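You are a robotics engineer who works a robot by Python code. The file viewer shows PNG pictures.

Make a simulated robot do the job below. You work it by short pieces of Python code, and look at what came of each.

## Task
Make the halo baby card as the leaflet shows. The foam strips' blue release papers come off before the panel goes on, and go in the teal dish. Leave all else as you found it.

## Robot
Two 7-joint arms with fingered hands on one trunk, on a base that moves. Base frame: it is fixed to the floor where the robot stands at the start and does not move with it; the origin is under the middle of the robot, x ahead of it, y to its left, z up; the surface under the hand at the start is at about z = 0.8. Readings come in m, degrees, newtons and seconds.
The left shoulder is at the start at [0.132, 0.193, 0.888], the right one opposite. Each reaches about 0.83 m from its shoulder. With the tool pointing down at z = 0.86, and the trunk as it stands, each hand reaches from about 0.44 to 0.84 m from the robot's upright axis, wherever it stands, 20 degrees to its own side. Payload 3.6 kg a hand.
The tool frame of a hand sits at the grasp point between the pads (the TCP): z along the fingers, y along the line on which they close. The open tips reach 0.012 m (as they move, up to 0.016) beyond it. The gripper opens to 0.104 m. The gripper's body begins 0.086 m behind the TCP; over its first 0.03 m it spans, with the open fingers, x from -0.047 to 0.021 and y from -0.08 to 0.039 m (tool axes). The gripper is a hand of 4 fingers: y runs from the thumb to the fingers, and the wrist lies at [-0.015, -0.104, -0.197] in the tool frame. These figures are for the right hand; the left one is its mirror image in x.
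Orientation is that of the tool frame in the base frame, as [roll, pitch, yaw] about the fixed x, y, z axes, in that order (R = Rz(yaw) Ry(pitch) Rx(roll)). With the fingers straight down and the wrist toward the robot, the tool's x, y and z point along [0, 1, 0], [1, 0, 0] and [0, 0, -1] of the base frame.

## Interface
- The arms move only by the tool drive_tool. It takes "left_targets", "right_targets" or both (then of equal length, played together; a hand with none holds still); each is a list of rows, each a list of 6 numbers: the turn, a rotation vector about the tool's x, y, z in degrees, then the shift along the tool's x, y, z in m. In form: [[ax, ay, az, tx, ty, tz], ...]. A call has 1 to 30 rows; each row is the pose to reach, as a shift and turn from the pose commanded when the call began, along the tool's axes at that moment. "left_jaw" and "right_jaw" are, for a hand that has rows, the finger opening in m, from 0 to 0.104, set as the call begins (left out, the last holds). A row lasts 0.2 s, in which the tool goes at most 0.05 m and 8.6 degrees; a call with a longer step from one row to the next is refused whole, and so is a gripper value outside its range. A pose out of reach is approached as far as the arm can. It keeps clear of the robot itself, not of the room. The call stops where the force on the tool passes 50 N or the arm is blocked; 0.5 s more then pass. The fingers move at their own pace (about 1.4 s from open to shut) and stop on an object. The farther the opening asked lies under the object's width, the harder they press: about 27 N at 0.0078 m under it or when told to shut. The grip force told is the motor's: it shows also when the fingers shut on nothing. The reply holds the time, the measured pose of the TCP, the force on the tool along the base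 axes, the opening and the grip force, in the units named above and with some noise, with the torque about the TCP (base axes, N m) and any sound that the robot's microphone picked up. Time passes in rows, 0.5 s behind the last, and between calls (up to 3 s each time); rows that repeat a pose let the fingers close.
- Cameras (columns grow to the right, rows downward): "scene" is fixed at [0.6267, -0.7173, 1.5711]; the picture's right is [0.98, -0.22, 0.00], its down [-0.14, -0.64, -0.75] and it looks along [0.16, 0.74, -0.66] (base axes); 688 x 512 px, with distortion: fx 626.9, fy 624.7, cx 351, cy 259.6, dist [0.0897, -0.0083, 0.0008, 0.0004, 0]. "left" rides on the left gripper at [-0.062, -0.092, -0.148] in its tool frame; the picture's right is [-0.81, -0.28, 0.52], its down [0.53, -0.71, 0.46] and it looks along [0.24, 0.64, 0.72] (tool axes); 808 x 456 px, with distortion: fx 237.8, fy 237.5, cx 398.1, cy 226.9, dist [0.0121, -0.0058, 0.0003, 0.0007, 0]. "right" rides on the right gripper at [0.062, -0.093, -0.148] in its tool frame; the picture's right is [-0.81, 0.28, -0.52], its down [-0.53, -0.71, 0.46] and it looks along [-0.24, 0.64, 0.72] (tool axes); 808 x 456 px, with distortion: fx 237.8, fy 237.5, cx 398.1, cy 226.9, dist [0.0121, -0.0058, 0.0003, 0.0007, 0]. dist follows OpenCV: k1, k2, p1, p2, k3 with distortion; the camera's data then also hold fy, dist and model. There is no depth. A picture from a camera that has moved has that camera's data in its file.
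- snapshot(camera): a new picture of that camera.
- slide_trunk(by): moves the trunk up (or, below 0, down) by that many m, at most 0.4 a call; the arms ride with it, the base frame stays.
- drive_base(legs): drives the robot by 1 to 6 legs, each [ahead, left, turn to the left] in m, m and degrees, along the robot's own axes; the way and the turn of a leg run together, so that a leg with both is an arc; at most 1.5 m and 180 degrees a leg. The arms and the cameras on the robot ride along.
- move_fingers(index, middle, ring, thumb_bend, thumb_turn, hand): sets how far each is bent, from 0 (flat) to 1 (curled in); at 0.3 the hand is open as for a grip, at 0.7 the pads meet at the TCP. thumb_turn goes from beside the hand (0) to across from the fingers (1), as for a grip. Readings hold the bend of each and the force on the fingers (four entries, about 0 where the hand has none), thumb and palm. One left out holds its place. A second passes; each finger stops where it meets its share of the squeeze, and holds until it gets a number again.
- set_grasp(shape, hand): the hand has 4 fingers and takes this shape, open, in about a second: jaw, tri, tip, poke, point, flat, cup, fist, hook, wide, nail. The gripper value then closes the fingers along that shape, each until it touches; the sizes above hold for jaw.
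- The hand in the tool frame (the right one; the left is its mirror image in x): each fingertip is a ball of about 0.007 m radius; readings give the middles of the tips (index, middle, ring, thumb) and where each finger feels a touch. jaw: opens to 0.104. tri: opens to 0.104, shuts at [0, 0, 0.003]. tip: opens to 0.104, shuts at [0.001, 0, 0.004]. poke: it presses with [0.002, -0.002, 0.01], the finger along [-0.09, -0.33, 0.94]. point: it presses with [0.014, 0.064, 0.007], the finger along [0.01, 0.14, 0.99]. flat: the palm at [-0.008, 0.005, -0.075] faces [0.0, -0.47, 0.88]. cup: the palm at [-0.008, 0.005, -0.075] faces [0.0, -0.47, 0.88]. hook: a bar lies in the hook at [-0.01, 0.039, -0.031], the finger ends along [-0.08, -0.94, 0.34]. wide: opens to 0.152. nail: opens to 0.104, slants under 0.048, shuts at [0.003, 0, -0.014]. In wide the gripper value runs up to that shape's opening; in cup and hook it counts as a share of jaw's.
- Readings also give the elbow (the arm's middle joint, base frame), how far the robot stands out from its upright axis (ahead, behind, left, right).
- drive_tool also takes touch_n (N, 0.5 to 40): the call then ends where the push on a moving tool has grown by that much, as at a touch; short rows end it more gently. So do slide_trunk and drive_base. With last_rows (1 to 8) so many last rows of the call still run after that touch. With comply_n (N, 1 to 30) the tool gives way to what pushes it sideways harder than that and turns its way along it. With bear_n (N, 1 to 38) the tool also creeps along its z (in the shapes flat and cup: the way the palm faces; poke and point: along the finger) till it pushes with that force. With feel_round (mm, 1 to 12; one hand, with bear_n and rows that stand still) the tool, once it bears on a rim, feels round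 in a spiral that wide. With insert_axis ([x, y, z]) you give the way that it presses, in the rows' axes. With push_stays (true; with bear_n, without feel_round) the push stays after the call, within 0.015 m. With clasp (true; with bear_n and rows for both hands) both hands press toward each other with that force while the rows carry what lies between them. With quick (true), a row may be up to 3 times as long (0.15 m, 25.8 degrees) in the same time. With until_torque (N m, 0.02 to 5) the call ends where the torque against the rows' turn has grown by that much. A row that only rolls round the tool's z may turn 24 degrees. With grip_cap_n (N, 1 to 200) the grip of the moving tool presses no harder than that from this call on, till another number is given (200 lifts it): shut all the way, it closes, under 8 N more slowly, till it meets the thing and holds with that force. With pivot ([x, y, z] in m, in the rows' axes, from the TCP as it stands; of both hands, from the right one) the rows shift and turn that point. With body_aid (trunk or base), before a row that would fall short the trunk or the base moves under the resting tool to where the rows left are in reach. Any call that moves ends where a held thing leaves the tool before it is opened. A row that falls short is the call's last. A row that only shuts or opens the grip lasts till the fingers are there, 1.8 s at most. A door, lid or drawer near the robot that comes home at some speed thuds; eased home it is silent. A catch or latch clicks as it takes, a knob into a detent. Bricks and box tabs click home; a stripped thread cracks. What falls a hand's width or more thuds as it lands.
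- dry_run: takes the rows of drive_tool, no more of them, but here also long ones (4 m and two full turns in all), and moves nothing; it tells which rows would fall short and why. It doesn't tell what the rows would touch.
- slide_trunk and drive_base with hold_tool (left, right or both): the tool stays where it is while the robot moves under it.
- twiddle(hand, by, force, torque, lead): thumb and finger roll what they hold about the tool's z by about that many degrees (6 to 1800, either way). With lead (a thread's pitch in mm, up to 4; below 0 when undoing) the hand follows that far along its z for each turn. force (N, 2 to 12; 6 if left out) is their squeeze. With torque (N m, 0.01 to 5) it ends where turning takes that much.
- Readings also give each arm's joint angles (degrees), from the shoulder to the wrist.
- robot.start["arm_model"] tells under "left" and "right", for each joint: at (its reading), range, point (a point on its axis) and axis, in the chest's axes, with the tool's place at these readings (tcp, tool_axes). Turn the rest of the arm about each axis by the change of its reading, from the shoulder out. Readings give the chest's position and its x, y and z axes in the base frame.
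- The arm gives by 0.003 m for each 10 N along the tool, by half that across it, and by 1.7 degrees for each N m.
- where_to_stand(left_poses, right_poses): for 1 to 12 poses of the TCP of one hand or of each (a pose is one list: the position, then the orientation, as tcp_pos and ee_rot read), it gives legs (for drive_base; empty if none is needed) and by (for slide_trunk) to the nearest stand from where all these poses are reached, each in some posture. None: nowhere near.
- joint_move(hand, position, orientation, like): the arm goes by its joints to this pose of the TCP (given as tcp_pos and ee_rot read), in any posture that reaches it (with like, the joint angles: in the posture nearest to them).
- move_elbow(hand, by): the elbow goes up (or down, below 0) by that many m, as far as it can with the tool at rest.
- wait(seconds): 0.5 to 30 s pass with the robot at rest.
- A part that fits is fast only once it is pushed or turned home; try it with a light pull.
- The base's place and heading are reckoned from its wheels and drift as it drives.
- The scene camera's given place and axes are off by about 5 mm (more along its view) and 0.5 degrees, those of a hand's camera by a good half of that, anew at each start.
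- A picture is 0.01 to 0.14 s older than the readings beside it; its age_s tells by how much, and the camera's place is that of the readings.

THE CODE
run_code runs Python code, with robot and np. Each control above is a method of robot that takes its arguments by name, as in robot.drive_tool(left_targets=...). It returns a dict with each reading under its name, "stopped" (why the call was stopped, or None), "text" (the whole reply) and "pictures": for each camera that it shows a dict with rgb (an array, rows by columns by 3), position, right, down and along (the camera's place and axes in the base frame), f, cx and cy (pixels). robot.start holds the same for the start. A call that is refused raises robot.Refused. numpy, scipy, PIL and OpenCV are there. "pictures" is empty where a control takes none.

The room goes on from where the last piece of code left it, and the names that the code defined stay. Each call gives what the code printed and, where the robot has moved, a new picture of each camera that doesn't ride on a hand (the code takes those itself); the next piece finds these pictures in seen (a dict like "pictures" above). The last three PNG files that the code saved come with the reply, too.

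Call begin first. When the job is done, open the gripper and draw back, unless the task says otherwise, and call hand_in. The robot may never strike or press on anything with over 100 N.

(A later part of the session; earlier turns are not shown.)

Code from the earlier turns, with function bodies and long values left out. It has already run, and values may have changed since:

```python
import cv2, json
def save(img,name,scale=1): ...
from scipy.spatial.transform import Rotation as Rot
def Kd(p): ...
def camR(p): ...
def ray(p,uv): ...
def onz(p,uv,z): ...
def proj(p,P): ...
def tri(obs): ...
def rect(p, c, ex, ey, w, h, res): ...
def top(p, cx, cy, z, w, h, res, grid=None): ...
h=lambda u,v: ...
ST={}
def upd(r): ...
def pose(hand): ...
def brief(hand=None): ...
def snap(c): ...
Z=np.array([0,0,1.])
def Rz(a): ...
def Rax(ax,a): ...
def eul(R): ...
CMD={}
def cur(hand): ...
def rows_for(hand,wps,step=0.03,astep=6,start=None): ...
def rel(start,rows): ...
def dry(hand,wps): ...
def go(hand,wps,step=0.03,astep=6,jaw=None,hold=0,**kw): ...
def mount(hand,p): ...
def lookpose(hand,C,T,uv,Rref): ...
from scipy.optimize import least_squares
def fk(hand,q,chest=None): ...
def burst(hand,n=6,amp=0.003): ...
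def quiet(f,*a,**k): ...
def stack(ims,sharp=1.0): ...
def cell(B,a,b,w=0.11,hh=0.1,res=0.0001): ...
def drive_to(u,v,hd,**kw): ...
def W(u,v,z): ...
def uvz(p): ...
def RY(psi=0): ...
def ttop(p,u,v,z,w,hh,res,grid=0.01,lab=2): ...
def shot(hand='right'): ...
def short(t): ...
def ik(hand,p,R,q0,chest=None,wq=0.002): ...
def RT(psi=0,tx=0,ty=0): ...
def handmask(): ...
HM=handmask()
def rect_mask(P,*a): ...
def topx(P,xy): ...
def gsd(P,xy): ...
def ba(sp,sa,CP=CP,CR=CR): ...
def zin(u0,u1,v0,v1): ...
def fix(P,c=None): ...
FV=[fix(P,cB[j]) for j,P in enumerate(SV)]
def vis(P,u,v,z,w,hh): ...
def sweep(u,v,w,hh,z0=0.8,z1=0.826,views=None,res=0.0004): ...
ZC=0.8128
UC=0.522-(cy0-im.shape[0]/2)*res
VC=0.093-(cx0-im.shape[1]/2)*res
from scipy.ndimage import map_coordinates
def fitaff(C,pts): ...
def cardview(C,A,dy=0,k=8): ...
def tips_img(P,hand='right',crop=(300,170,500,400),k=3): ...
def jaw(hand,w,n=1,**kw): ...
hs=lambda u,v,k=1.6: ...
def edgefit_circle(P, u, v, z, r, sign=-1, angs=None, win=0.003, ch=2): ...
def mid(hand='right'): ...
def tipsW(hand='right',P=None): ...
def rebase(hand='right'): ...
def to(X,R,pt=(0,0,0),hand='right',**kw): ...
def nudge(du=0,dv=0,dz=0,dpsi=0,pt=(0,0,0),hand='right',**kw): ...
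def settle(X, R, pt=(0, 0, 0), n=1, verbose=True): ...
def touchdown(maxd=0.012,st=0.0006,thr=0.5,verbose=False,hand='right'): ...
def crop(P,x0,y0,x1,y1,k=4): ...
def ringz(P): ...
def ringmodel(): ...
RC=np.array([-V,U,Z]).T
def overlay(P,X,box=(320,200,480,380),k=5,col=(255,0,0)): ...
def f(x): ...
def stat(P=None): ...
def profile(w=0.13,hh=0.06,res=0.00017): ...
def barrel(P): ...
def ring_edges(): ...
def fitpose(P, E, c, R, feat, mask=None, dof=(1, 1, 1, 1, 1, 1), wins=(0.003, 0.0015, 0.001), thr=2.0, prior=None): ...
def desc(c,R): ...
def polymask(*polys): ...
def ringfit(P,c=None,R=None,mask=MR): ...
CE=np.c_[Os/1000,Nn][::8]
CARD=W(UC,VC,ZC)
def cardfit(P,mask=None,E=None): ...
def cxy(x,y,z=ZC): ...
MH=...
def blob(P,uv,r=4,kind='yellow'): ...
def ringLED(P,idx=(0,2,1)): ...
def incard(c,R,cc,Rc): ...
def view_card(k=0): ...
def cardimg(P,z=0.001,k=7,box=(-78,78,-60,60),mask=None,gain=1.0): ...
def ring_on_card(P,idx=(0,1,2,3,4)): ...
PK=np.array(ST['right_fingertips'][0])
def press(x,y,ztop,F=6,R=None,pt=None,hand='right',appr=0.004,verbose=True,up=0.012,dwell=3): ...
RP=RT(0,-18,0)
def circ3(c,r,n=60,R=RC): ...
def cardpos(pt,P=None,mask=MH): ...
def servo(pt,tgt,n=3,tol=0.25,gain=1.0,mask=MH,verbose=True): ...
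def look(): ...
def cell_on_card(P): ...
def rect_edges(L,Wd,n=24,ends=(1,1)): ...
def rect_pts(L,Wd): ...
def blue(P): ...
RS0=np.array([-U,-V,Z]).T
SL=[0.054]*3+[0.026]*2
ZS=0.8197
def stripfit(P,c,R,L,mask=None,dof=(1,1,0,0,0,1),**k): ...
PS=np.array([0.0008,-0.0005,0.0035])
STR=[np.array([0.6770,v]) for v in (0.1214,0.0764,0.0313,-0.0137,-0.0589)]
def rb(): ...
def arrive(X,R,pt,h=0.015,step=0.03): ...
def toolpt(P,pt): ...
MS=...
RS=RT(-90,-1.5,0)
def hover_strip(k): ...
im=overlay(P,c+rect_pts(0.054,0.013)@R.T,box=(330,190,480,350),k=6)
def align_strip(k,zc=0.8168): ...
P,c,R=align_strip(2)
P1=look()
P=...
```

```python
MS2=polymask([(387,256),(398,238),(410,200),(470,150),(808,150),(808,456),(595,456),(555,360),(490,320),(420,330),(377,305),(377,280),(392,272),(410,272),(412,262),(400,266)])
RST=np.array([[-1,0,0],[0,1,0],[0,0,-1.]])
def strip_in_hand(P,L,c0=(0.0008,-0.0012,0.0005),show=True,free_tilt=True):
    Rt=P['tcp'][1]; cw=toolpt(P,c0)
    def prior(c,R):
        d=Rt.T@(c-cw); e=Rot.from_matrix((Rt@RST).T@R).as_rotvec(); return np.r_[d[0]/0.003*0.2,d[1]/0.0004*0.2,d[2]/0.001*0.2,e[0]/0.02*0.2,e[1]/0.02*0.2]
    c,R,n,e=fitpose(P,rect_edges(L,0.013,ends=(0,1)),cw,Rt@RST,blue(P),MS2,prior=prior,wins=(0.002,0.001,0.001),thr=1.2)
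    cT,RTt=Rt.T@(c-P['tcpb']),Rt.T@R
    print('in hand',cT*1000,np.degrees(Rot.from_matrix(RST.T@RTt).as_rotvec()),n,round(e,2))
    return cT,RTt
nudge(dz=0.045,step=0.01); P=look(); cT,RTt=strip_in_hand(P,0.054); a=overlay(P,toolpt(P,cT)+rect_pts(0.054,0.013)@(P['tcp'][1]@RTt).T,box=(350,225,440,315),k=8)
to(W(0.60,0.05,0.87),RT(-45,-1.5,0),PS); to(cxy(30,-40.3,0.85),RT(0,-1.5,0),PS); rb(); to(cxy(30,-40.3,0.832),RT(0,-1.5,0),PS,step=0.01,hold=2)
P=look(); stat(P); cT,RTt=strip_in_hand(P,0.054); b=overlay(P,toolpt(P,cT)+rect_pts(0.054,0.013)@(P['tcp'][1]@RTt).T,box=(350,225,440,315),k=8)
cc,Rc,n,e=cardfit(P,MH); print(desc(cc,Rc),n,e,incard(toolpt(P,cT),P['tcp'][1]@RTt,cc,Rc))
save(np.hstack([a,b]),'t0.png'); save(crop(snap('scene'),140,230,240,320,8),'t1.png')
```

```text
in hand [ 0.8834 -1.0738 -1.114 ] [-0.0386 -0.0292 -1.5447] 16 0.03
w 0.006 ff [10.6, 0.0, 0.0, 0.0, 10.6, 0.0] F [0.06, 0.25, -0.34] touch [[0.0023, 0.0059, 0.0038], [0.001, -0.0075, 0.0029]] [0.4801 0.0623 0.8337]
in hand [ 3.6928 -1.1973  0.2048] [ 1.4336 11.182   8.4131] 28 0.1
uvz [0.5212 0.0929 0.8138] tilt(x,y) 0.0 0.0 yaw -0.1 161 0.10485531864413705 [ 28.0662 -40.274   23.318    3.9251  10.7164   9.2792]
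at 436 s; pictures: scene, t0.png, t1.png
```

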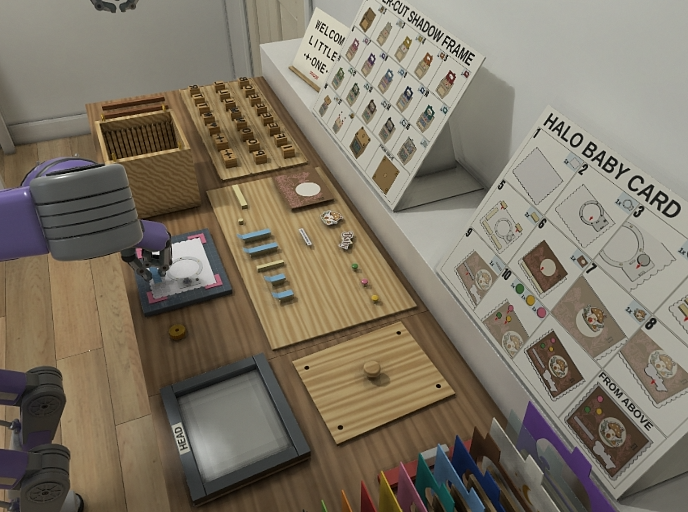

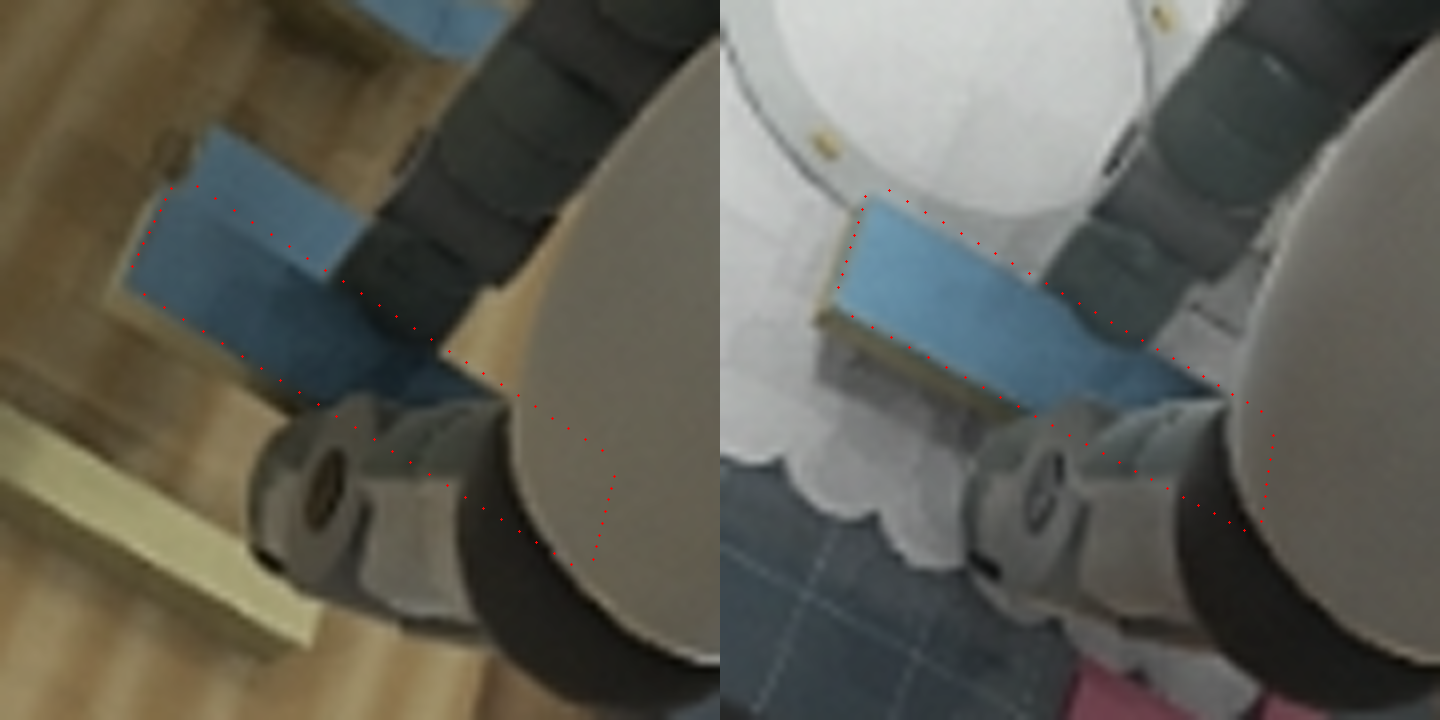

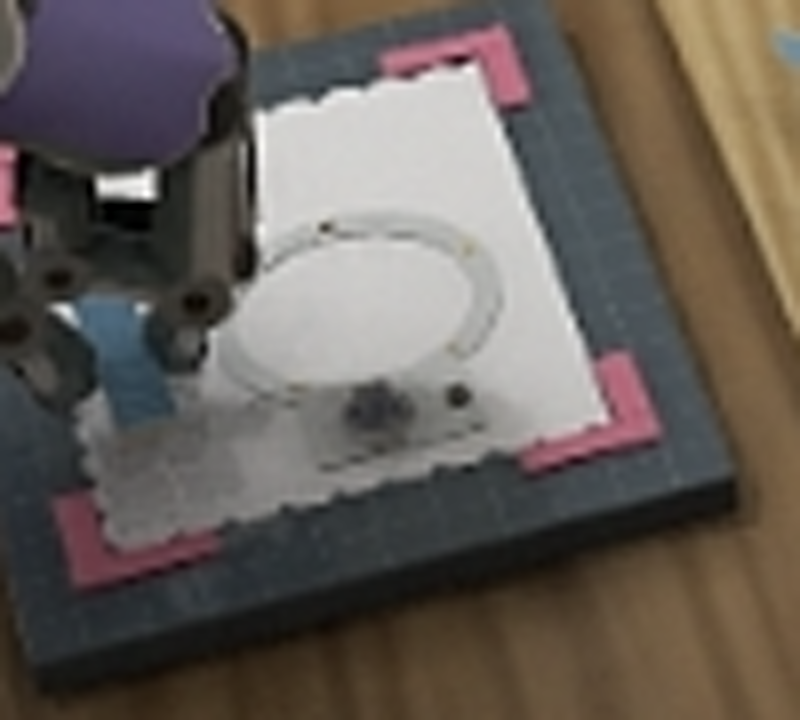

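```python
def blue(P):
    im=cv2.GaussianBlur(P['rgb'].astype(np.float32),(0,0),0.4); return np.clip((im[...,2]-im[...,0])/(im.sum(2)+20)*600,5,75)
def scene(n=4):
    Q=dict(snap('scene')); Q['rgb']=np.mean([Q['rgb']]+[snap('scene')['rgb'] for i in range(n-1)],0).astype(np.uint8); return Q
def edge_obs(P,E,c,R,feat,mask,win,thr):
    # E rows: x,y,z,nx,ny,nz
    t=np.arange(-win,win+1e-6,0.0001); obs=[]
    for e in E:
        uv=proj(P,(e[:3]+t[:,None]*e[3:])@R.T+c)
        if uv.min()<2 or uv[:,0].max()>feat.shape[1]-3 or uv[:,1].max()>feat.shape[0]-3: continue
        if mask is not None and mask[uv[:,1].round().astype(int),uv[:,0].round().astype(int)].any(): continue
        s=map_coordinates(feat,uv.T[::-1],order=1); g=-np.gradient(cv2.GaussianBlur(s[None].astype(np.float32),(0,0),3)[0]); k=np.argmax(g)
        if g[k]>thr and 0<k<len(t)-1:
            tang=np.cross(e[3:],[0,0,1.]) if abs(e[5])<1e-6 else np.array([0,1.,0]); q=proj(P,np.array([e[:3],e[:3]+tang*0.001])@R.T+c); d=q[1]-q[0]; d/=np.linalg.norm(d)
            obs.append(np.r_[e[:3],uv[k],-d[1],d[0]])
    return np.array(obs).reshape(-1,7)
def multifit(views,E,c,R,prior=None,wins=(0.003,0.002,0.0015)):
    for win in wins:
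        O=[edge_obs(P,E,c,R,ft,mk,win*ws,thr) for P,ft,mk,thr,ws in views]
        def f(x):
            cc=c+x[:3]; Rn=Rot.from_rotvec(x[3:]).as_matrix()@R
            r=[((proj(v[0],o[:,:3]@Rn.T+cc)-o[:,3:5])*o[:,5:]).sum(1) for v,o in zip(views,O) if len(o)]
            return np.concatenate(r+([prior(cc,Rn)] if prior else []))
        s=least_squares(f,np.zeros(6),loss='cauchy',f_scale=0.4,x_scale=[.001]*3+[.02]*3); c=c+s.x[:3]; R=Rot.from_rotvec(s.x[3:]).as_matrix()@R
    return c,R,[len(o) for o in O],float(np.median(np.abs(s.fun)))
def E6(E): return np.c_[E[:,:2],np.zeros(len(E)),E[:,2:],np.zeros(len(E))]
# tab geometry from the survey
def corner(P,u,v,z): return proj(P,W(u,v,z))[0]
for j,(u_,v_) in ((2,(0.6400,0.0311)),(14,(0.6418,0.0313))): pass
X,e=tri([(FV[2],corner(FV[2],0.6400,0.0776,0.819)),(FV[8],corner(FV[8],0.6368,0.0764,0.819)),(FV[14],corner(FV[14],0.6418,0.0776,0.819))]); print('tab end',uvz(X),e)
# scene camera tied to the card
SC=scene(); cs,Rs,n,e=fitpose(SC,CE,CARD,RC,SC['rgb'][...,1].astype(np.float32),polymask([(0,150),(168,215),(178,280),(140,295),(0,300)]),dof=(1,1,0,0,0,1),wins=(0.008,0.004,0.003),thr=1); print(desc(cs,Rs),n,e)
def scene_on_card(SC,cc):
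    Q=dict(SC); Q['position']=np.array(SC['position'])+(cc-cs); return Q
def strip_model(L):
    E=E6(rect_edges(L,0.013,ends=(0,1))); t=np.linspace(-0.004,0.004,5); a=np.radians(35)
    tab=[[L/2+0.0140*np.cos(a),y,0.0140*np.sin(a),np.cos(a),0,np.sin(a)] for y in t]
    for s in (1,-1): tab+=[[L/2+d*np.cos(a),s*0.0065,d*np.sin(a),0,s,0] for d in (0.003,0.006,0.009,0.012)]
    return np.vstack([E,tab])
def strip_in_hand(P,L,cc,useS=True,c0=(0.0008,-0.0012,0.0005),R0=None):
    Rt=P['tcp'][1]; cw=toolpt(P,c0); R0=RST if R0 is None else R0
    def prior(c,R):
        d=Rt.T@(c-cw); e=Rot.from_matrix((Rt@RST).T@R).as_rotvec(); return np.r_[d[0]/0.003,d[1]/0.0005,d[2]/0.001,e[0]/0.03,e[1]/0.04]*0.4
    views=[(P,blue(P),MS2,0.8,1)]
    if useS: Q=scene_on_card(scene(),cc); views.append((Q,blue(Q),None,0.5,1.5))
    E=strip_model(L); c,R,n,e=multifit(views,E,cw,Rt@R0,prior)
    cT,RTt=Rt.T@(c-P['tcpb']),Rt.T@R
    print('in hand',cT*1000,np.degrees(Rot.from_matrix(RST.T@RTt).as_rotvec()),n,round(e,2))
    ims=[overlay(P,c+E[:,:3]@R.T,box=(350,225,440,315),k=8)]
    if useS:
        u0,v0=proj(Q,c)[0].astype(int); ims.append(overlay(Q,c+E[:,:3]@R.T,box=(u0-30,v0-30,u0+30,v0+30),k=12))
    save(np.hstack(ims),'t0.png'); return cT,RTt
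cT,RTt=strip_in_hand(P,0.054,cc); print(incard(toolpt(P,cT),P['tcp'][1]@RTt,cc,Rc))
```

```text
tab end [0.6403 0.0762 0.8273] [0.0001, 0.0001, 0.0001]
uvz [0.5309 0.0905 0.8128] tilt(x,y) 0.0 0.0 yaw -0.2 195 0.24898220700325344
in hand [ 1.3936 -1.159   0.4961] [-4.977   0.8479  3.2729] [28, 42] 0.21
[ 30.3654 -40.2151  23.0306  -3.3105   0.8299   3.5664]
at 436 s; pictures: t0.png
```

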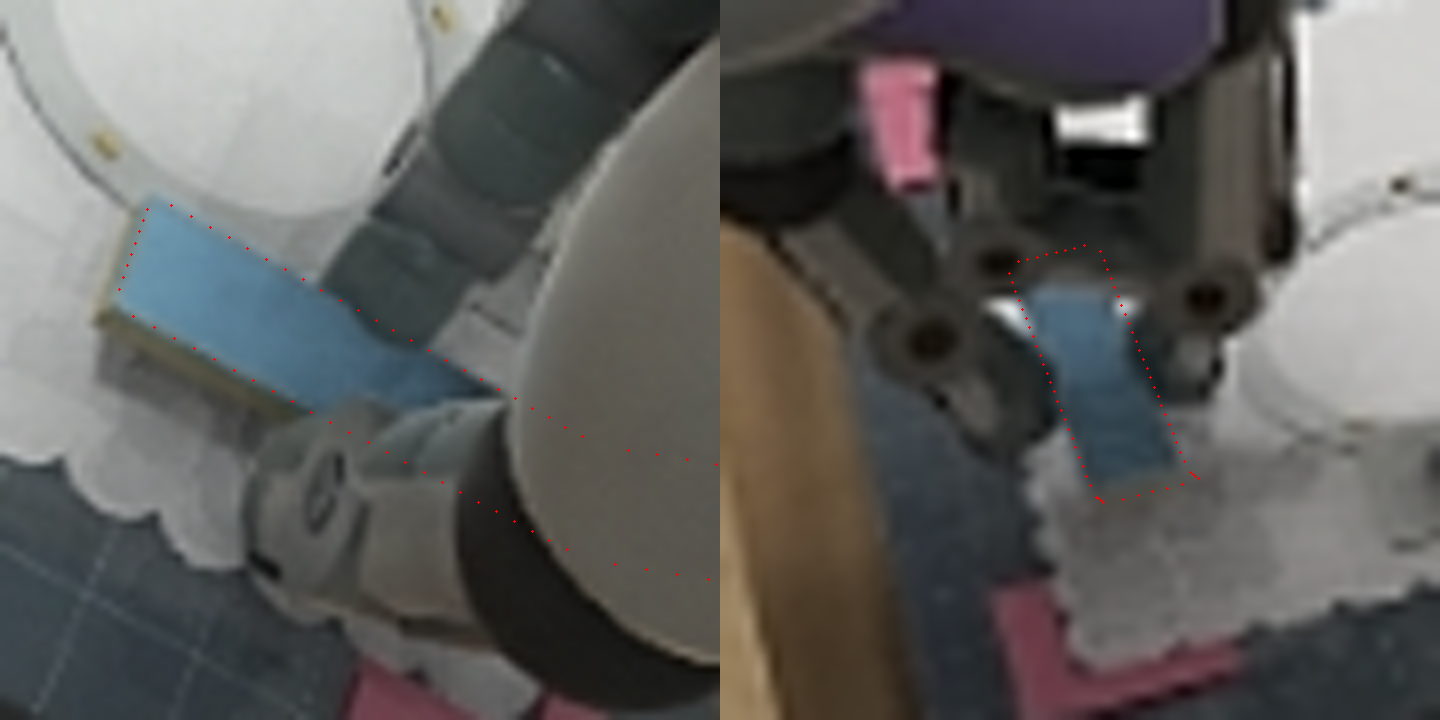

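```python
def strip_model(L):
    E=E6(rect_edges(L,0.013,ends=(0,1))); t=np.linspace(-0.004,0.004,5); a=np.radians(38)
    tab=[[L/2+0.0123*np.cos(a),y,0.0123*np.sin(a),np.cos(a),0,np.sin(a)] for y in t]
    for s in (1,-1): tab+=[[L/2+d*np.cos(a),s*0.0065,d*np.sin(a),0,s,0] for d in (0.003,0.006,0.009)]
    return np.vstack([E,tab])
cT,RTt=strip_in_hand(P,0.054,cc,R0=RTt)
def part_in_card(cT,RTt,mask=MH):
    P=look(); cc,Rc,n,e=cardfit(P,mask); return incard(toolpt(P,cT),P['tcp'][1]@RTt,cc,Rc),P,cc,Rc
def steer(cT,RTt,x,y,z,yaw,n=2,tol=0.45,mask=MH):
    for i in range(n+1):
        L,P,cc,Rc=part_in_card(cT,RTt,mask); d=np.array([x,y,z])-L[:3]; da=(yaw-L[5]+180)%360-180
        print('  at',L.round(2),ST['right_finger forces'])
        if (np.abs(d).max()<tol and abs(da)<0.4) or i==n: return L,P,cc,Rc
        nudge(du=d[1]/1000,dv=-d[0]/1000,dz=d[2]/1000,dpsi=da,pt=cT,step=0.004,astep=2,hold=2)
L,P,cc,Rc=steer(cT,RTt,30,-40.3,14.5,0,n=1)
cT,RTt=strip_in_hand(P,0.054,cc,R0=RTt)
zt=8.0+(0.0035-cT[2])*1000; print('top height with tips on the card',zt)
L,P,cc,Rc=steer(cT,RTt,30,-40.3,zt+0.3,0,n=2); stat(P)
```

```text
in hand [ 1.361  -1.1269  0.5479] [-4.9033  0.7198  3.2023] [28, 42] 0.22
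  at [ 30.4  -40.2   23.01  -3.24   0.7    3.5 ] [10.6, 0.0, 0.0, 0.0, 10.6, 0.0]
  at [ 30.36 -39.77  14.08  -3.14   0.68  -0.13] [10.5, 0.0, 0.1, 0.0, 10.6, 0.1]
in hand [ 1.366  -1.5658  0.1728] [-4.1375  0.0506  2.2213] [27, 40] 0.25
top height with tips on the card 11.327222245570262
  at [ 30.32 -40.23  14.45  -2.39  -0.02  -1.1 ] [10.5, 0.0, 0.1, 0.0, 10.6, 0.1]
  at [ 28.89 -41.09  12.13  -2.51   0.05  -0.08] [10.6, 0.1, 0.1, 0.1, 10.6, 0.0]
  at [ 30.08 -40.19  11.67  -2.38   0.01  -0.12] [11.7, 0.0, 0.0, 0.0, 9.4, 0.0]
w 0.006 ff [11.7, 0.0, 0.0, 0.0, 9.4, 0.0] F [0.1, -0.01, 0.81] touch [[0.0041, 0.0063, 0.0061], [0.0025, -0.0084, 0.0029]] [0.4813 0.0644 0.821 ]
at 438 s; pictures: scene, t0.png
```

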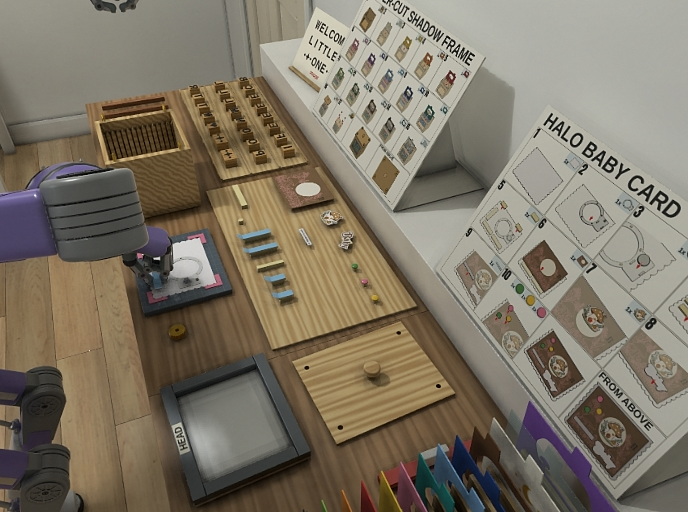

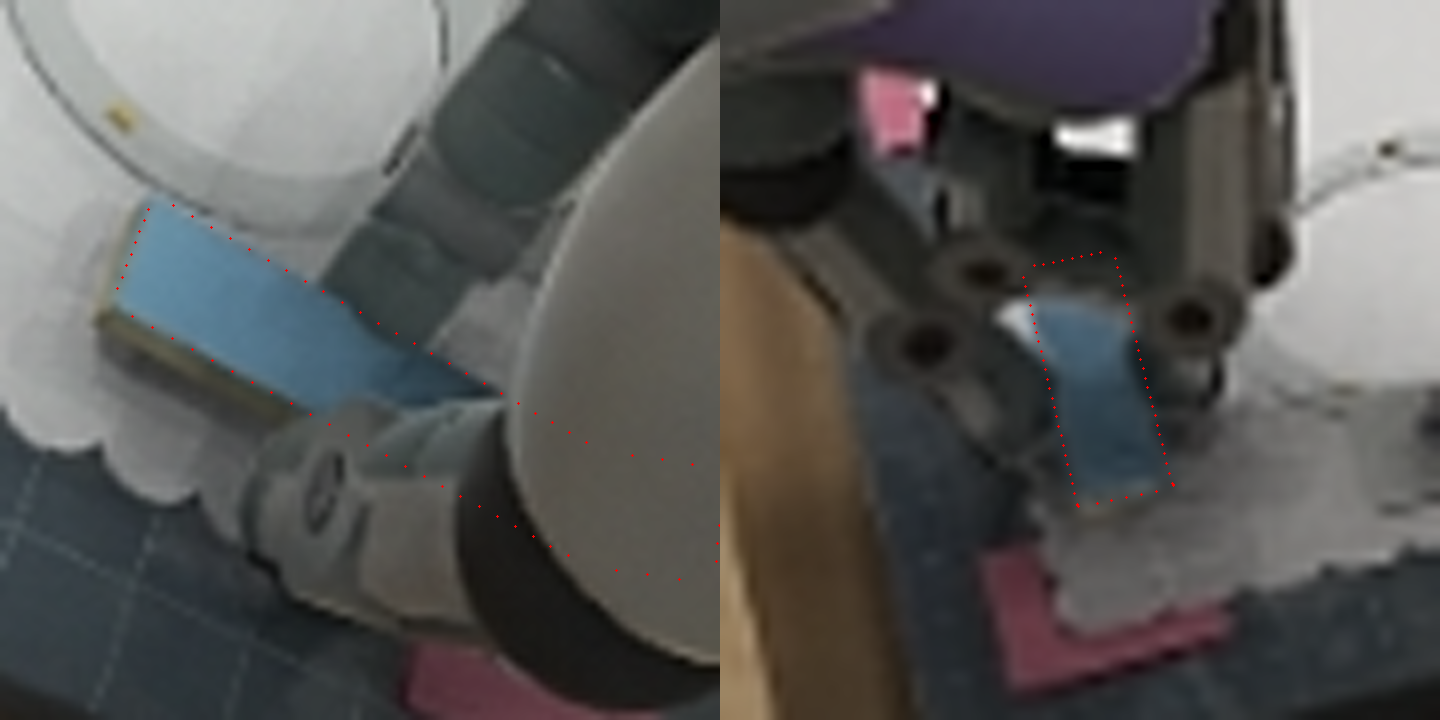

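```python
nudge(dz=0.0005); jaw('right',0.022,4); stat(); nudge(dz=0.03,step=0.008)
def strip_on_card(P,x,y,yaw,L,z=0.0046,mask=None):
    cc,Rc,n,e=cardfit(P,mask); c,R,n,e=fitpose(P,rect_edges(L,0.013,ends=(0,1)),cc+Rc@np.array([x/1000,y/1000,z]),Rc@Rz(yaw),blue(P),HM>0,dof=(1,1,0,0,0,1),wins=(0.004,0.002,0.001),thr=0.8)
    return incard(c,R,cc,Rc)[[0,1,5]].round(2),n,round(e,2)
def view_card(): to(W(0.545,-0.01,0.87),RY(0),hold=2); return look()
P=view_card(); print(strip_on_card(P,30,-40.3,0,0.054)); save(cardimg(P,z=0.0045),'t0.png')
```

```text
w 0.0226 ff [0.1, 0.0, 0.0, 0.1, 0.0, 0.0] F [0.18, 0.05, 0.08] touch None 
(array([ 28.36, -40.82,  -4.01]), 56, 0.09)
at 443 s; pictures: scene, t0.png
```

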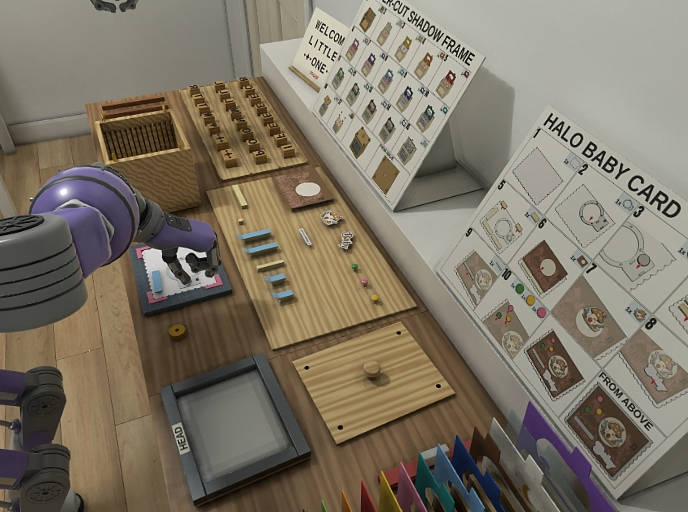

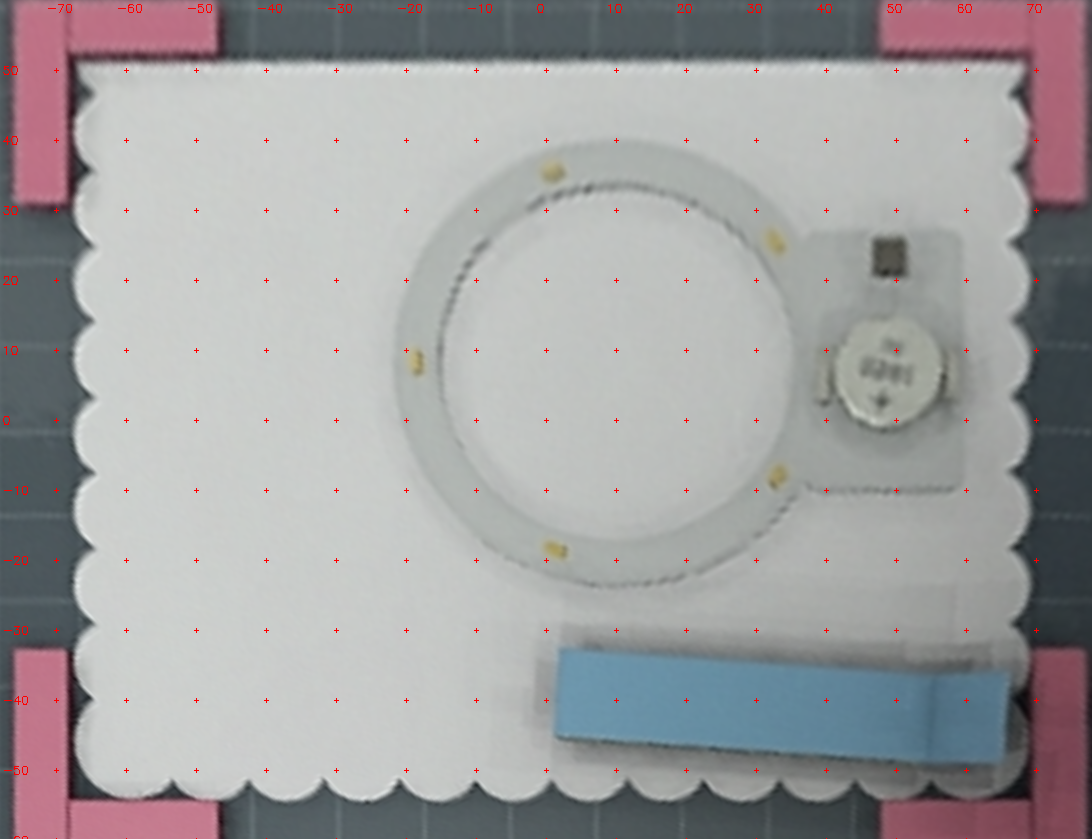

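```python
jaw('right',0.05,3); t=np.array(ST['right_fingertips']); print(t[0],t[3]); PTH=t[3].copy(); RH=RT(0,-4,0)
def handmask2(P):
    # body mask plus discs round the two tips and the thumb's links
    m=polymask([(418,240),(430,190),(470,150),(808,150),(808,456),(595,456),(555,360),(490,320),(450,325),(410,310),(408,280)])
    t=np.array(ST['right_fingertips'])
    for k,tail in ((0,(450,190)),(3,(430,300))):
        q=proj(P,toolpt(P,t[k]))[0].astype(int); cv2.circle(m,tuple(int(a) for a in q),15 if k==0 else 19,1,-1); cv2.line(m,tuple(int(a) for a in q),tail,1,30 if k==0 else 38)
    return m
def strip_now(P,g,L):
    m=handmask2(P); cc,Rc,n,e=cardfit(P,m); c,R,n,e=fitpose(P,rect_edges(L,0.013,ends=(0,1)),cc+Rc@np.array([g[0]/1000,g[1]/1000,0.0046]),Rc@Rz(g[2]),blue(P),m,dof=(1,1,0,0,0,1),wins=(0.002,0.001),thr=0.8)
    return incard(c,R,cc,Rc)[[0,1,5]],n,cc,Rc
def pushto(pt,R,start,d,meas,done,maxn=14,st=0.6,z=8.6):
    arrive(cxy(*start,ZC+z/1000+0.001),R,pt,h=0.014); P=look(); m=handmask2(P)
    servo(pt,(*start,z),n=1,mask=m,verbose=False)
    for i in range(maxn):
        P=look(); g,cc,Rc=meas(P); L=Rc.T@(toolpt(P,pt)-cc)*1000; f=max(ST['right_finger forces']); print('  tip',L.round(1),'part',np.round(g,2),f)
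        if done(g) or f>0.9: break
        nudge(du=d[1]*st/1000,dv=-d[0]*st/1000,dz=float(np.clip(z-L[2],-0.5,0.5))*0.0005,hold=2)
    nudge(du=-d[1]*0.002,dv=d[0]*0.002); nudge(dz=0.02,step=0.007)
G=[np.array([28.4,-40.8,-4.0])]
def meas(P):
    g,n,cc,Rc=strip_now(P,G[0],0.054); G[0]=g; return g,cc,Rc
pushto(PTH,RH,(50,-42.3-6.5-8.5),(0,1),meas,lambda g:g[1]+22*np.sin(np.radians(g[2]))>-40.6)
P=view_card(); print(strip_on_card(P,*G[0],0.054))
```

```text
[-0.0005  0.0321  0.0045] [ 0.0001 -0.0328  0.0034]
  tip [ 50.8 -57.3   9.5] part [ 28.38 -41.01  -4.13] 2.8
(array([ 28.4 , -40.84,  -3.99]), 56, 0.09)
at 450 s; pictures: scene
```

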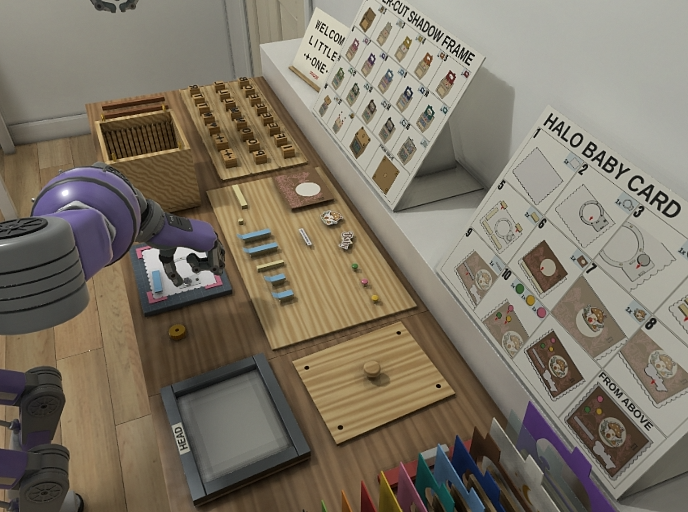

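```python
pushto(PTH,RH,(41,-41.8-6.5-8.5),(0,1),meas,lambda g:g[1]+22*np.sin(np.radians(g[2]))>-40.6,z=9.6)
P=view_card(); print(strip_on_card(P,*G[0],0.054))
```

```text
tip [ 41.7 -56.9   9.4] part [ 28.27 -41.    -4.18] 0.1
  tip [ 41.6 -56.9   9.4] part [ 28.25 -41.01  -4.08] 0.1
  tip [ 41.9 -55.9   9.1] part [ 28.17 -41.    -4.23] 0.1
  tip [ 41.5 -54.6   9.4] part [ 28.27 -41.05  -4.22] 0.1
  tip [ 41.6 -53.6  10.2] part [ 28.13 -41.08  -4.29] 0.1
  tip [ 41.8 -53.6  10.1] part [ 28.12 -41.07  -4.27] 0.1
  tip [ 42.1 -52.8   8.9] part [ 28.29 -40.28  -3.55] 0.1
  tip [ 42.2 -52.6   9.3] part [ 28.26 -40.21  -3.3 ] 0.0
  tip [ 42.8 -51.7   9.2] part [ 28.49 -39.7   -2.52] 0.1
  tip [ 41.7 -51.2  10.2] part [ 28.41 -39.73  -2.59] 0.1
  tip [ 42.2 -50.3   9.4] part [ 28.55 -38.78  -1.13] 0.1
(array([ 28.57, -38.66,  -0.95]), 56, 0.02)
at 463 s; pictures: scene
```

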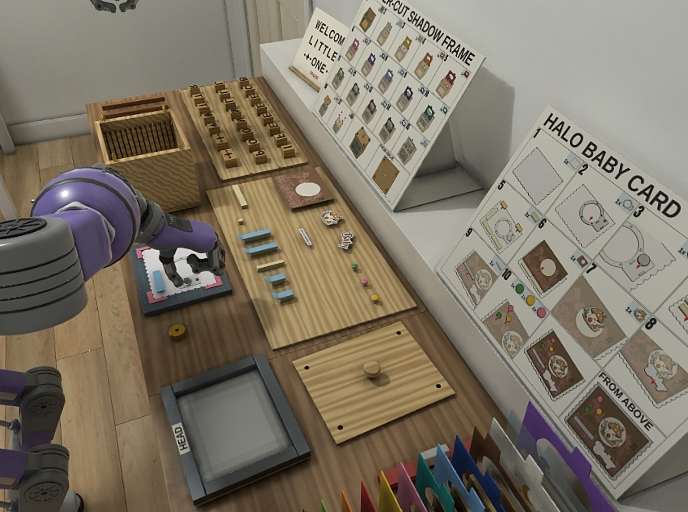

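```python
G[0]=np.array([28.57,-38.66,-0.95]); PIX=np.array(ST['right_fingertips'][0]); RI=RT(0,4,0)
pushto(PIX,RI,(23,-38.6+6.5+6.5),(0,-1),meas,lambda g:g[1]<-39.9,z=9.2,st=0.5)
P=view_card(); g=strip_on_card(P,*G[0],0.054); print(g); G[0]=g[0]
pushto(PIX,RI,(G[0][0]-27-6.5,G[0][1]-27*np.sin(np.radians(G[0][2]))),(1,0),meas,lambda g:False,z=9.0,st=0.6,maxn=1)
```

```text
tip [ 22.1 -24.8   8.4] part [ 28.48 -38.36   0.02] 0.1
  tip [ 22.1 -24.9   8.5] part [ 28.45 -38.28   0.2 ] 0.1
  tip [ 22.4 -25.8   8.8] part [ 28.5  -38.42  -0.24] 0.1
  tip [ 22.5 -26.8   9.4] part [ 28.5  -38.53  -0.42] 0.1
  tip [ 22.5 -26.8   9.3] part [ 28.47 -38.54  -0.41] 0.1
  tip [ 23.4 -27.1   9.1] part [ 28.43 -38.56  -0.59] 0.1
  tip [ 23.4 -27.    9.1] part [ 28.37 -38.5   -0.33] 0.1
  tip [ 23.1 -28.    9.1] part [ 28.44 -38.51  -0.28] 0.0
  tip [ 23.4 -28.9   9.5] part [ 28.64 -39.69  -1.03] 0.0
  tip [ 22.9 -29.7   9.4] part [ 28.56 -39.96  -0.82] 0.1
(array([ 28.7 , -40.2 ,  -0.95]), 56, 0.02)
Traceback (most recent call last):
  File "code70", line 23, in meas
    g,n,cc,Rc=strip_now(P,G[0],0.054); G[0]=g; return g,cc,Rc
              ~~~~~~~~~^^^^^^^^^^^^^^
  File "code70", line 11, in strip_now
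    m=handmask2(P); cc,Rc,n,e=cardfit(P,m); c,R,n,e=fitpose(P,rect_edges(L,0.013,ends=(0,1)),cc+Rc@np.array([g[0]/1000,g[1]/1000,0.0046]),Rc@Rz(g[2]),blue(P),m,dof=(1,1,0,0,0,1),wins=(0.002,0.001),thr=0.8)
                                                    ~~~~~~~^^^^^^^^^^^^^^^^^^^^^^^^^^^^^^^^^^^^^^^^^^^^^^^^^^^^^^^^^^^^^^^^^^^^^^^^^^^^^^^^^^^^^^^^^^^^^^^^^^^^^^^^^^^^^^^^^^^^^^^^^^^^^^^^^^^^^^^^^^^^^^^^^^
  File "code43", line 26, in fitpose
    s=least_squares(f,np.zeros(dof.sum()),loss='cauchy',f_scale=0.2,x_scale=np.array([.001]*3+[.02]*3)[dof])
  File "code43", line 23, in f
    X=o0+Dv*(((cc-o0)@RRn[:,2])/(Dv@RRn[:,2]))[:,None]; L=((X-cc)@RRn)[:,:2]
                                 ~~^~~~~~~~~
ValueError: matmul: Input operand 1 has a mismatch in its core dimension 0, with gufunc signature (n?,k),(k,m?)->(n?,m?) (size 3 is different from 0)
at 479 s; pictures: scene
```

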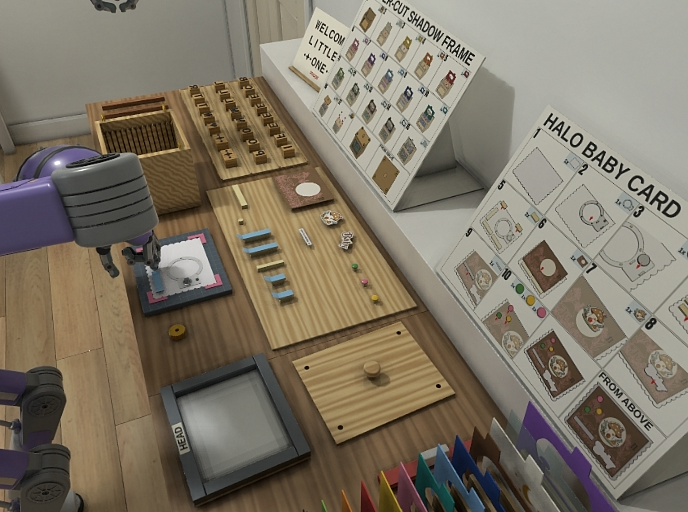

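```python
for i in range(8):
    L,P=cardpos(PIX,mask=handmask2(look())); print(L.round(1),ST['right_finger forces'][0])
    if L[0]>-1.8 or ST['right_finger forces'][0]>0.9: break
    nudge(dv=-0.0007,du=np.clip(-39.8-L[1],-.5,.5)*0.0005,dz=np.clip(9.0-L[2],-.5,.5)*0.0005,hold=2)
nudge(dv=0.002); nudge(dz=0.025,step=0.007)
P=view_card(); g=strip_on_card(P,*G[0],0.054); print(g); G[0]=g[0]
```

```text
[ -5.2 -39.3   9.4] 0.1
[ -5.6 -40.2   9.3] 0.1
[ -4.7 -40.7   9.5] 0.0
[ -3.3 -40.3   8.6] 0.0
[ -3.4 -40.2   8.6] 0.0
[ -2.  -39.7   8.6] 0.0
[ -2.  -39.7   8.6] 0.0
[ -0.7 -39.8   9. ] 0.0
(array([ 30.8 , -40.23,  -1.07]), 56, 0.01)
at 487 s; pictures: scene
```

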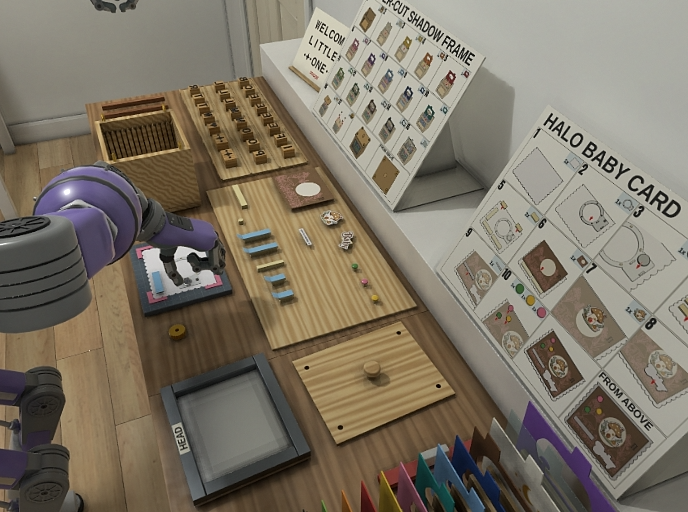

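```python
upd(robot.set_grasp(shape='poke',hand='right'))
def press(x,y,ztop,F=6,R=None,pt=None,appr=0.003,up=0.012,dwell=4,fast=False):
    R=RP if R is None else R; pt=PK if pt is None else pt
    to(cxy(x,y,ztop+0.007+up),R,pt,step=0.03)
    P=rb(); cc,Rc,n,e=cardfit(P,MH) if not fast else (CARD,RC,0,0)
    X=cxy(x,y,ztop+0.007+appr); X[:2]+=(cc-CARD)[:2] if np.linalg.norm(cc-CARD)<0.005 else 0
    to(X,R,pt,step=0.008)
    for i in range(30):
        f=max(ST['right_finger forces'])
        if f>=F: break
        nudge(dz=-(0.001 if f<0.4 else min(0.0012,max(0.0005,(F-f)*0.0003))))
        if uvz(cur('right')[0]+R@pt)[2]<ztop-0.001: print('deep'); break
    p,Rm=cur('right'); quiet(go,'right',(p,Rm),hold=dwell-1); t=ST.get('right_touch'); pm,Rm=pose('right')
    tw=[np.round((uvz(pm+Rm@np.array(a))-[UC,VC,0])[[1,0,2]]*[-1000,1000,1000],1) for a in t if a]
    print('press',(x,y),'ff',ST['right_finger forces'],'F',ST['right_mean force'],'touch',tw)
    if up: nudge(dz=up)
for x in (30.8,15,46): press(x,-41.5,ZC+0.0046,F=7)
P=view_card(); g=strip_on_card(P,*G[0],0.054); print(g); S1=g[0]; save(cardimg(P,z=0.0045),'t0.png')
```

```text
!! stopped: None err 0.0528 9.5
!! stopped: None err 0.0545 9.1
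press (30.8, -41.5) ff [1.5, 0.0, 0.1, 0.0, 0.0, 0.0] F [-0.11, -0.13, 1.11] touch [array([ 59.5,  -5.9, 813.5])]
!! stopped: None err 0.0496 8.0
!! stopped: None err 0.0475 7.5
press (15, -41.5) ff [6.7, 0.0, 0.0, 0.0, 0.0, 0.0] F [-0.06, -1.24, 7.49] touch [array([ 49.3, -10. , 813. ])]
!! stopped: None err 0.0317 7.4
!! stopped: None err 0.0314 7.0
press (46, -41.5) ff [8.0, 0.0, 0.0, 0.0, 0.1, 0.1] F [-1.16, -0.72, 8.18] touch [array([ 47.7, -12.3, 813.7])]
(array([ 30.84, -40.38,  -1.31]), 56, 0.1)
at 529 s; pictures: scene, t0.png
```

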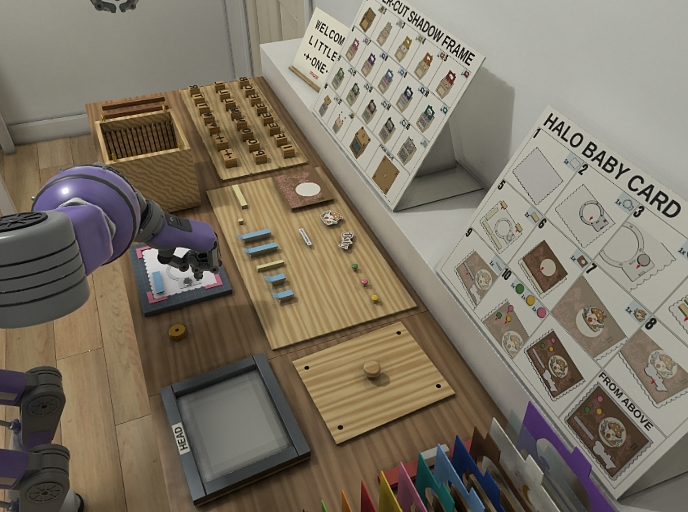

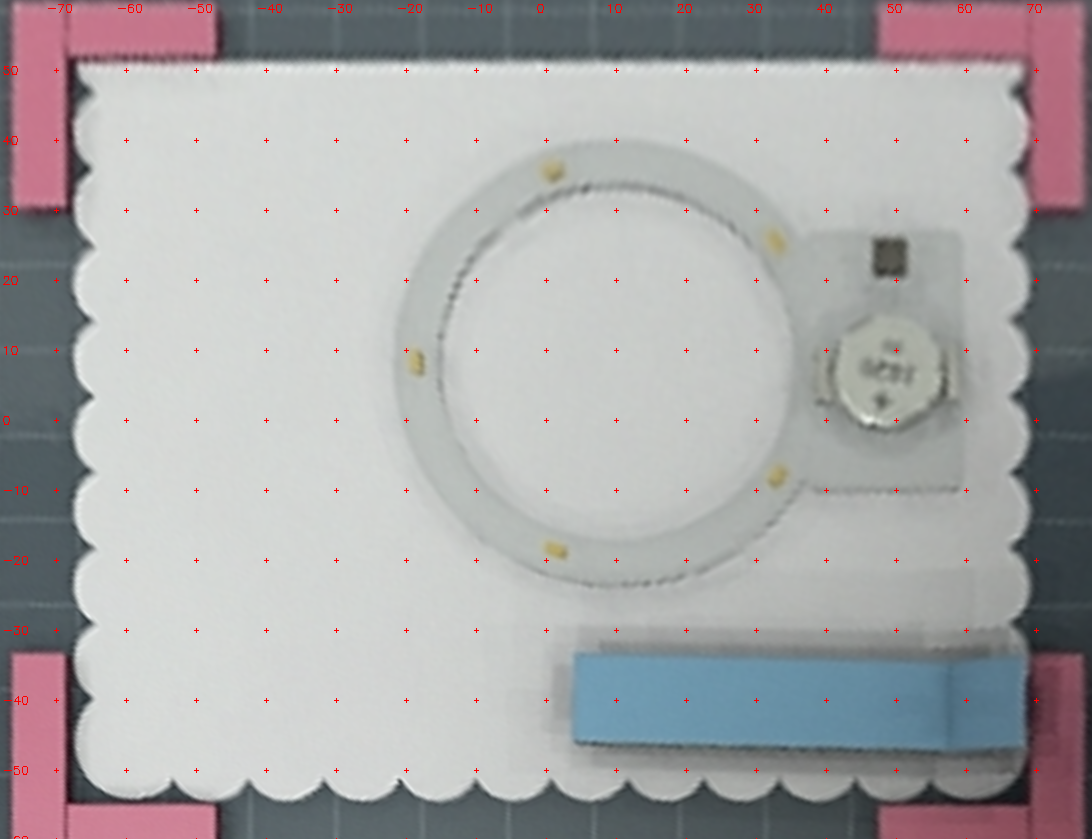

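```python
class Short(Exception): pass
_go=go
def go(hand,wps,step=0.03,astep=6,jaw=None,hold=0,soft=False,**kw):
    if isinstance(wps,tuple): wps=[wps]
    rows=rows_for(hand,wps,step,astep); tgt=rows[-1]
    p0,R0=cur(hand)
    if np.linalg.norm(tgt[0]-p0)>0.015 or Rot.from_matrix(R0.T@tgt[1]).magnitude()>0.1 or len(wps)>1:
        t=dry(hand,wps)
        if 'every row' not in t: raise Short(short(t))
    r=_go(hand,wps,step=step,astep=astep,jaw=jaw,hold=hold,**kw)
    pm,Rm=pose(hand)
    if not soft and 'bear_n' not in kw and 'touch_n' not in kw and (np.linalg.norm(pm-tgt[0])>0.009 or (r['stopped'] and 'left the tool' not in r['stopped'])): raise Short('%s err %.4f'%(r['stopped'],np.linalg.norm(pm-tgt[0])))
    return r
for a in (-10,-5,0): print(a,short(dry('right',[(cxy(15,-41,0.85),RT(0,a,0)),(cxy(15,-41,0.825),RT(0,a,0))])))
RP=RT(0,0,0)
for x in (30.8,15,46): press(x,-39.5,ZC+0.0046,F=7)
P=view_card(); g=strip_on_card(P,*G[0],0.054); print(g,ring_on_card(P)); S1=g[0]
```

```text
-10 right hand would fall short: row 1 (row 1: joint 4 at its end (1 is at the shoulder); short by 0.022 m and 2.0 degrees; another posture of the arm reaches the last pose; with body_aid the robot looks for a place from which the rows are in reach)
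-5 every row is in reach
0 every row is in reach
press (30.8, -39.5) ff [7.2, 0.0, 0.1, 0.0, 0.1, 0.0] F [-1.43, -0.56, 6.79] touch [array([ 28.3, -42.1, 816.8])]
press (15, -39.5) ff [6.2, 0.1, 0.0, 0.0, 0.0, 0.1] F [-0.03, -0.33, 6.36] touch [array([ 13.5, -39.3, 815.4])]
press (46, -39.5) ff [11.5, 0.0, 0.1, 0.1, 0.1, 0.0] F [-7.0, -1.56, 6.58] touch [array([ 44.2, -46.5, 816.6])]
(array([ 30.91, -40.34,  -1.27]), 56, 0.09) (array([9.885 , 9.4862, 0.3917]), np.float64(0.3988829451826714))
at 557 s; pictures: scene
```

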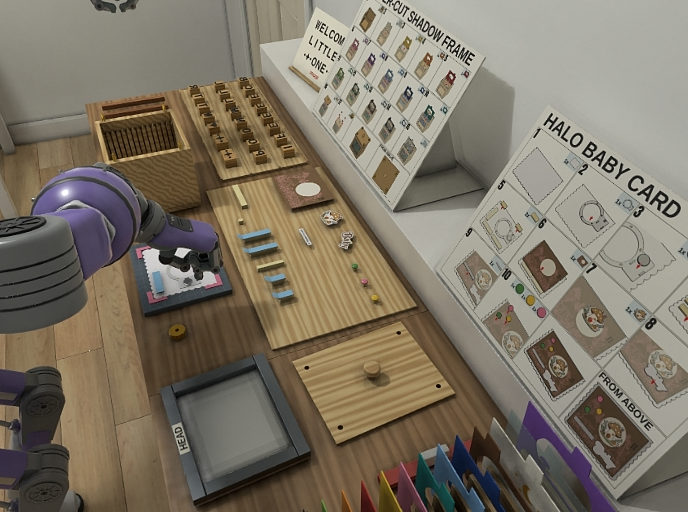

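```python
upd(robot.set_grasp(shape='tip',hand='right')); jaw('right',0.026,3)
def pick_strip(k,dx=0.0,zc=0.8170):
    to(W(0.62,STR[k][1]*0.6,0.87),RT(-45,0,0),PS); to(W(*STR[k],0.86),RS,PS); arrive(W(STR[k][0]+dx,STR[k][1],0.824),RS,PS,h=0.012)
    for it in range(2):
        P=look(); c,R,n,e=stripfit(P,W(*STR[k],ZS),RS0,SL[k],MS,thr=0.8)
        if n<8 or np.linalg.norm(c-W(*STR[k],ZS))>0.004: c=W(*STR[k],ZS)
        d=uvz(c-toolpt(P,PS))+[dx,0,0]; dz=zc-toolpt(P,PS)[2]
        if it==1 and abs(dz)<0.0007 and abs(d[1])<0.001: break
        nudge(du=d[0],dv=d[1],dz=dz,step=0.005,hold=2)
    P=look(); c,R,n,e=stripfit(P,W(*STR[k],ZS),RS0,SL[k],MS,thr=0.8); Rt=P['tcp'][1]
    c0=Rt.T@(c-P['tcpb']); R0=Rt.T@R; print('before grip',c0*1000,np.degrees(Rot.from_matrix(RST.T@R0).as_rotvec()),n)
    jaw('right',0.003,7,grip_cap_n=12); stat()
    for i in range(4):
        r=nudge(dz=0.0014,hold=2); print('  lift',ST['right_finger forces'],ST['right_mean force'],ST['right_grip_width'])
        if r['stopped']: raise Short('lost')
    Pa=look(); jaw('right',0.003,5,grip_cap_n=3); stat(); Pb=look()
    save(np.hstack([crop(Q,350,220,450,330,6) for Q in (Pa,Pb)]),'t1.png')
    return c0,R0
c0,R0=pick_strip(0)
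```

```text
before grip [ 1.1161 -0.4741  1.5035] [-1.3927  0.0207 -0.4685] 30
w 0.0073 ff [10.5, 0.0, 0.0, 0.1, 12.5, 0.1] F [-0.88, 0.96, 0.21] touch [[0.0013, 0.0052, 0.0048], [-0.0005, -0.0066, 0.0026]] 
  lift [10.1, 0.0, 0.0, 0.0, 13.0, 0.0] [-0.49, 2.92, -1.33] 0.0067
  lift [11.2, 0.1, 0.1, 0.1, 11.2, 0.0] [-0.05, 0.2, 0.32] 0.007
  lift [11.3, 0.1, 0.0, 0.1, 11.3, 0.0] [0.29, 0.25, 0.54] 0.007
  lift [11.3, 0.1, 0.0, 0.1, 11.3, 0.0] [0.24, 0.2, -0.04] 0.007
w 0.0072 ff [3.3, 0.0, 0.0, 0.1, 3.2, 0.1] F [0.12, -0.11, -0.1] touch [[0.0008, 0.0072, 0.0037], [-0.0003, -0.0054, 0.0035]]
at 573 s; pictures: scene, t1.png
```

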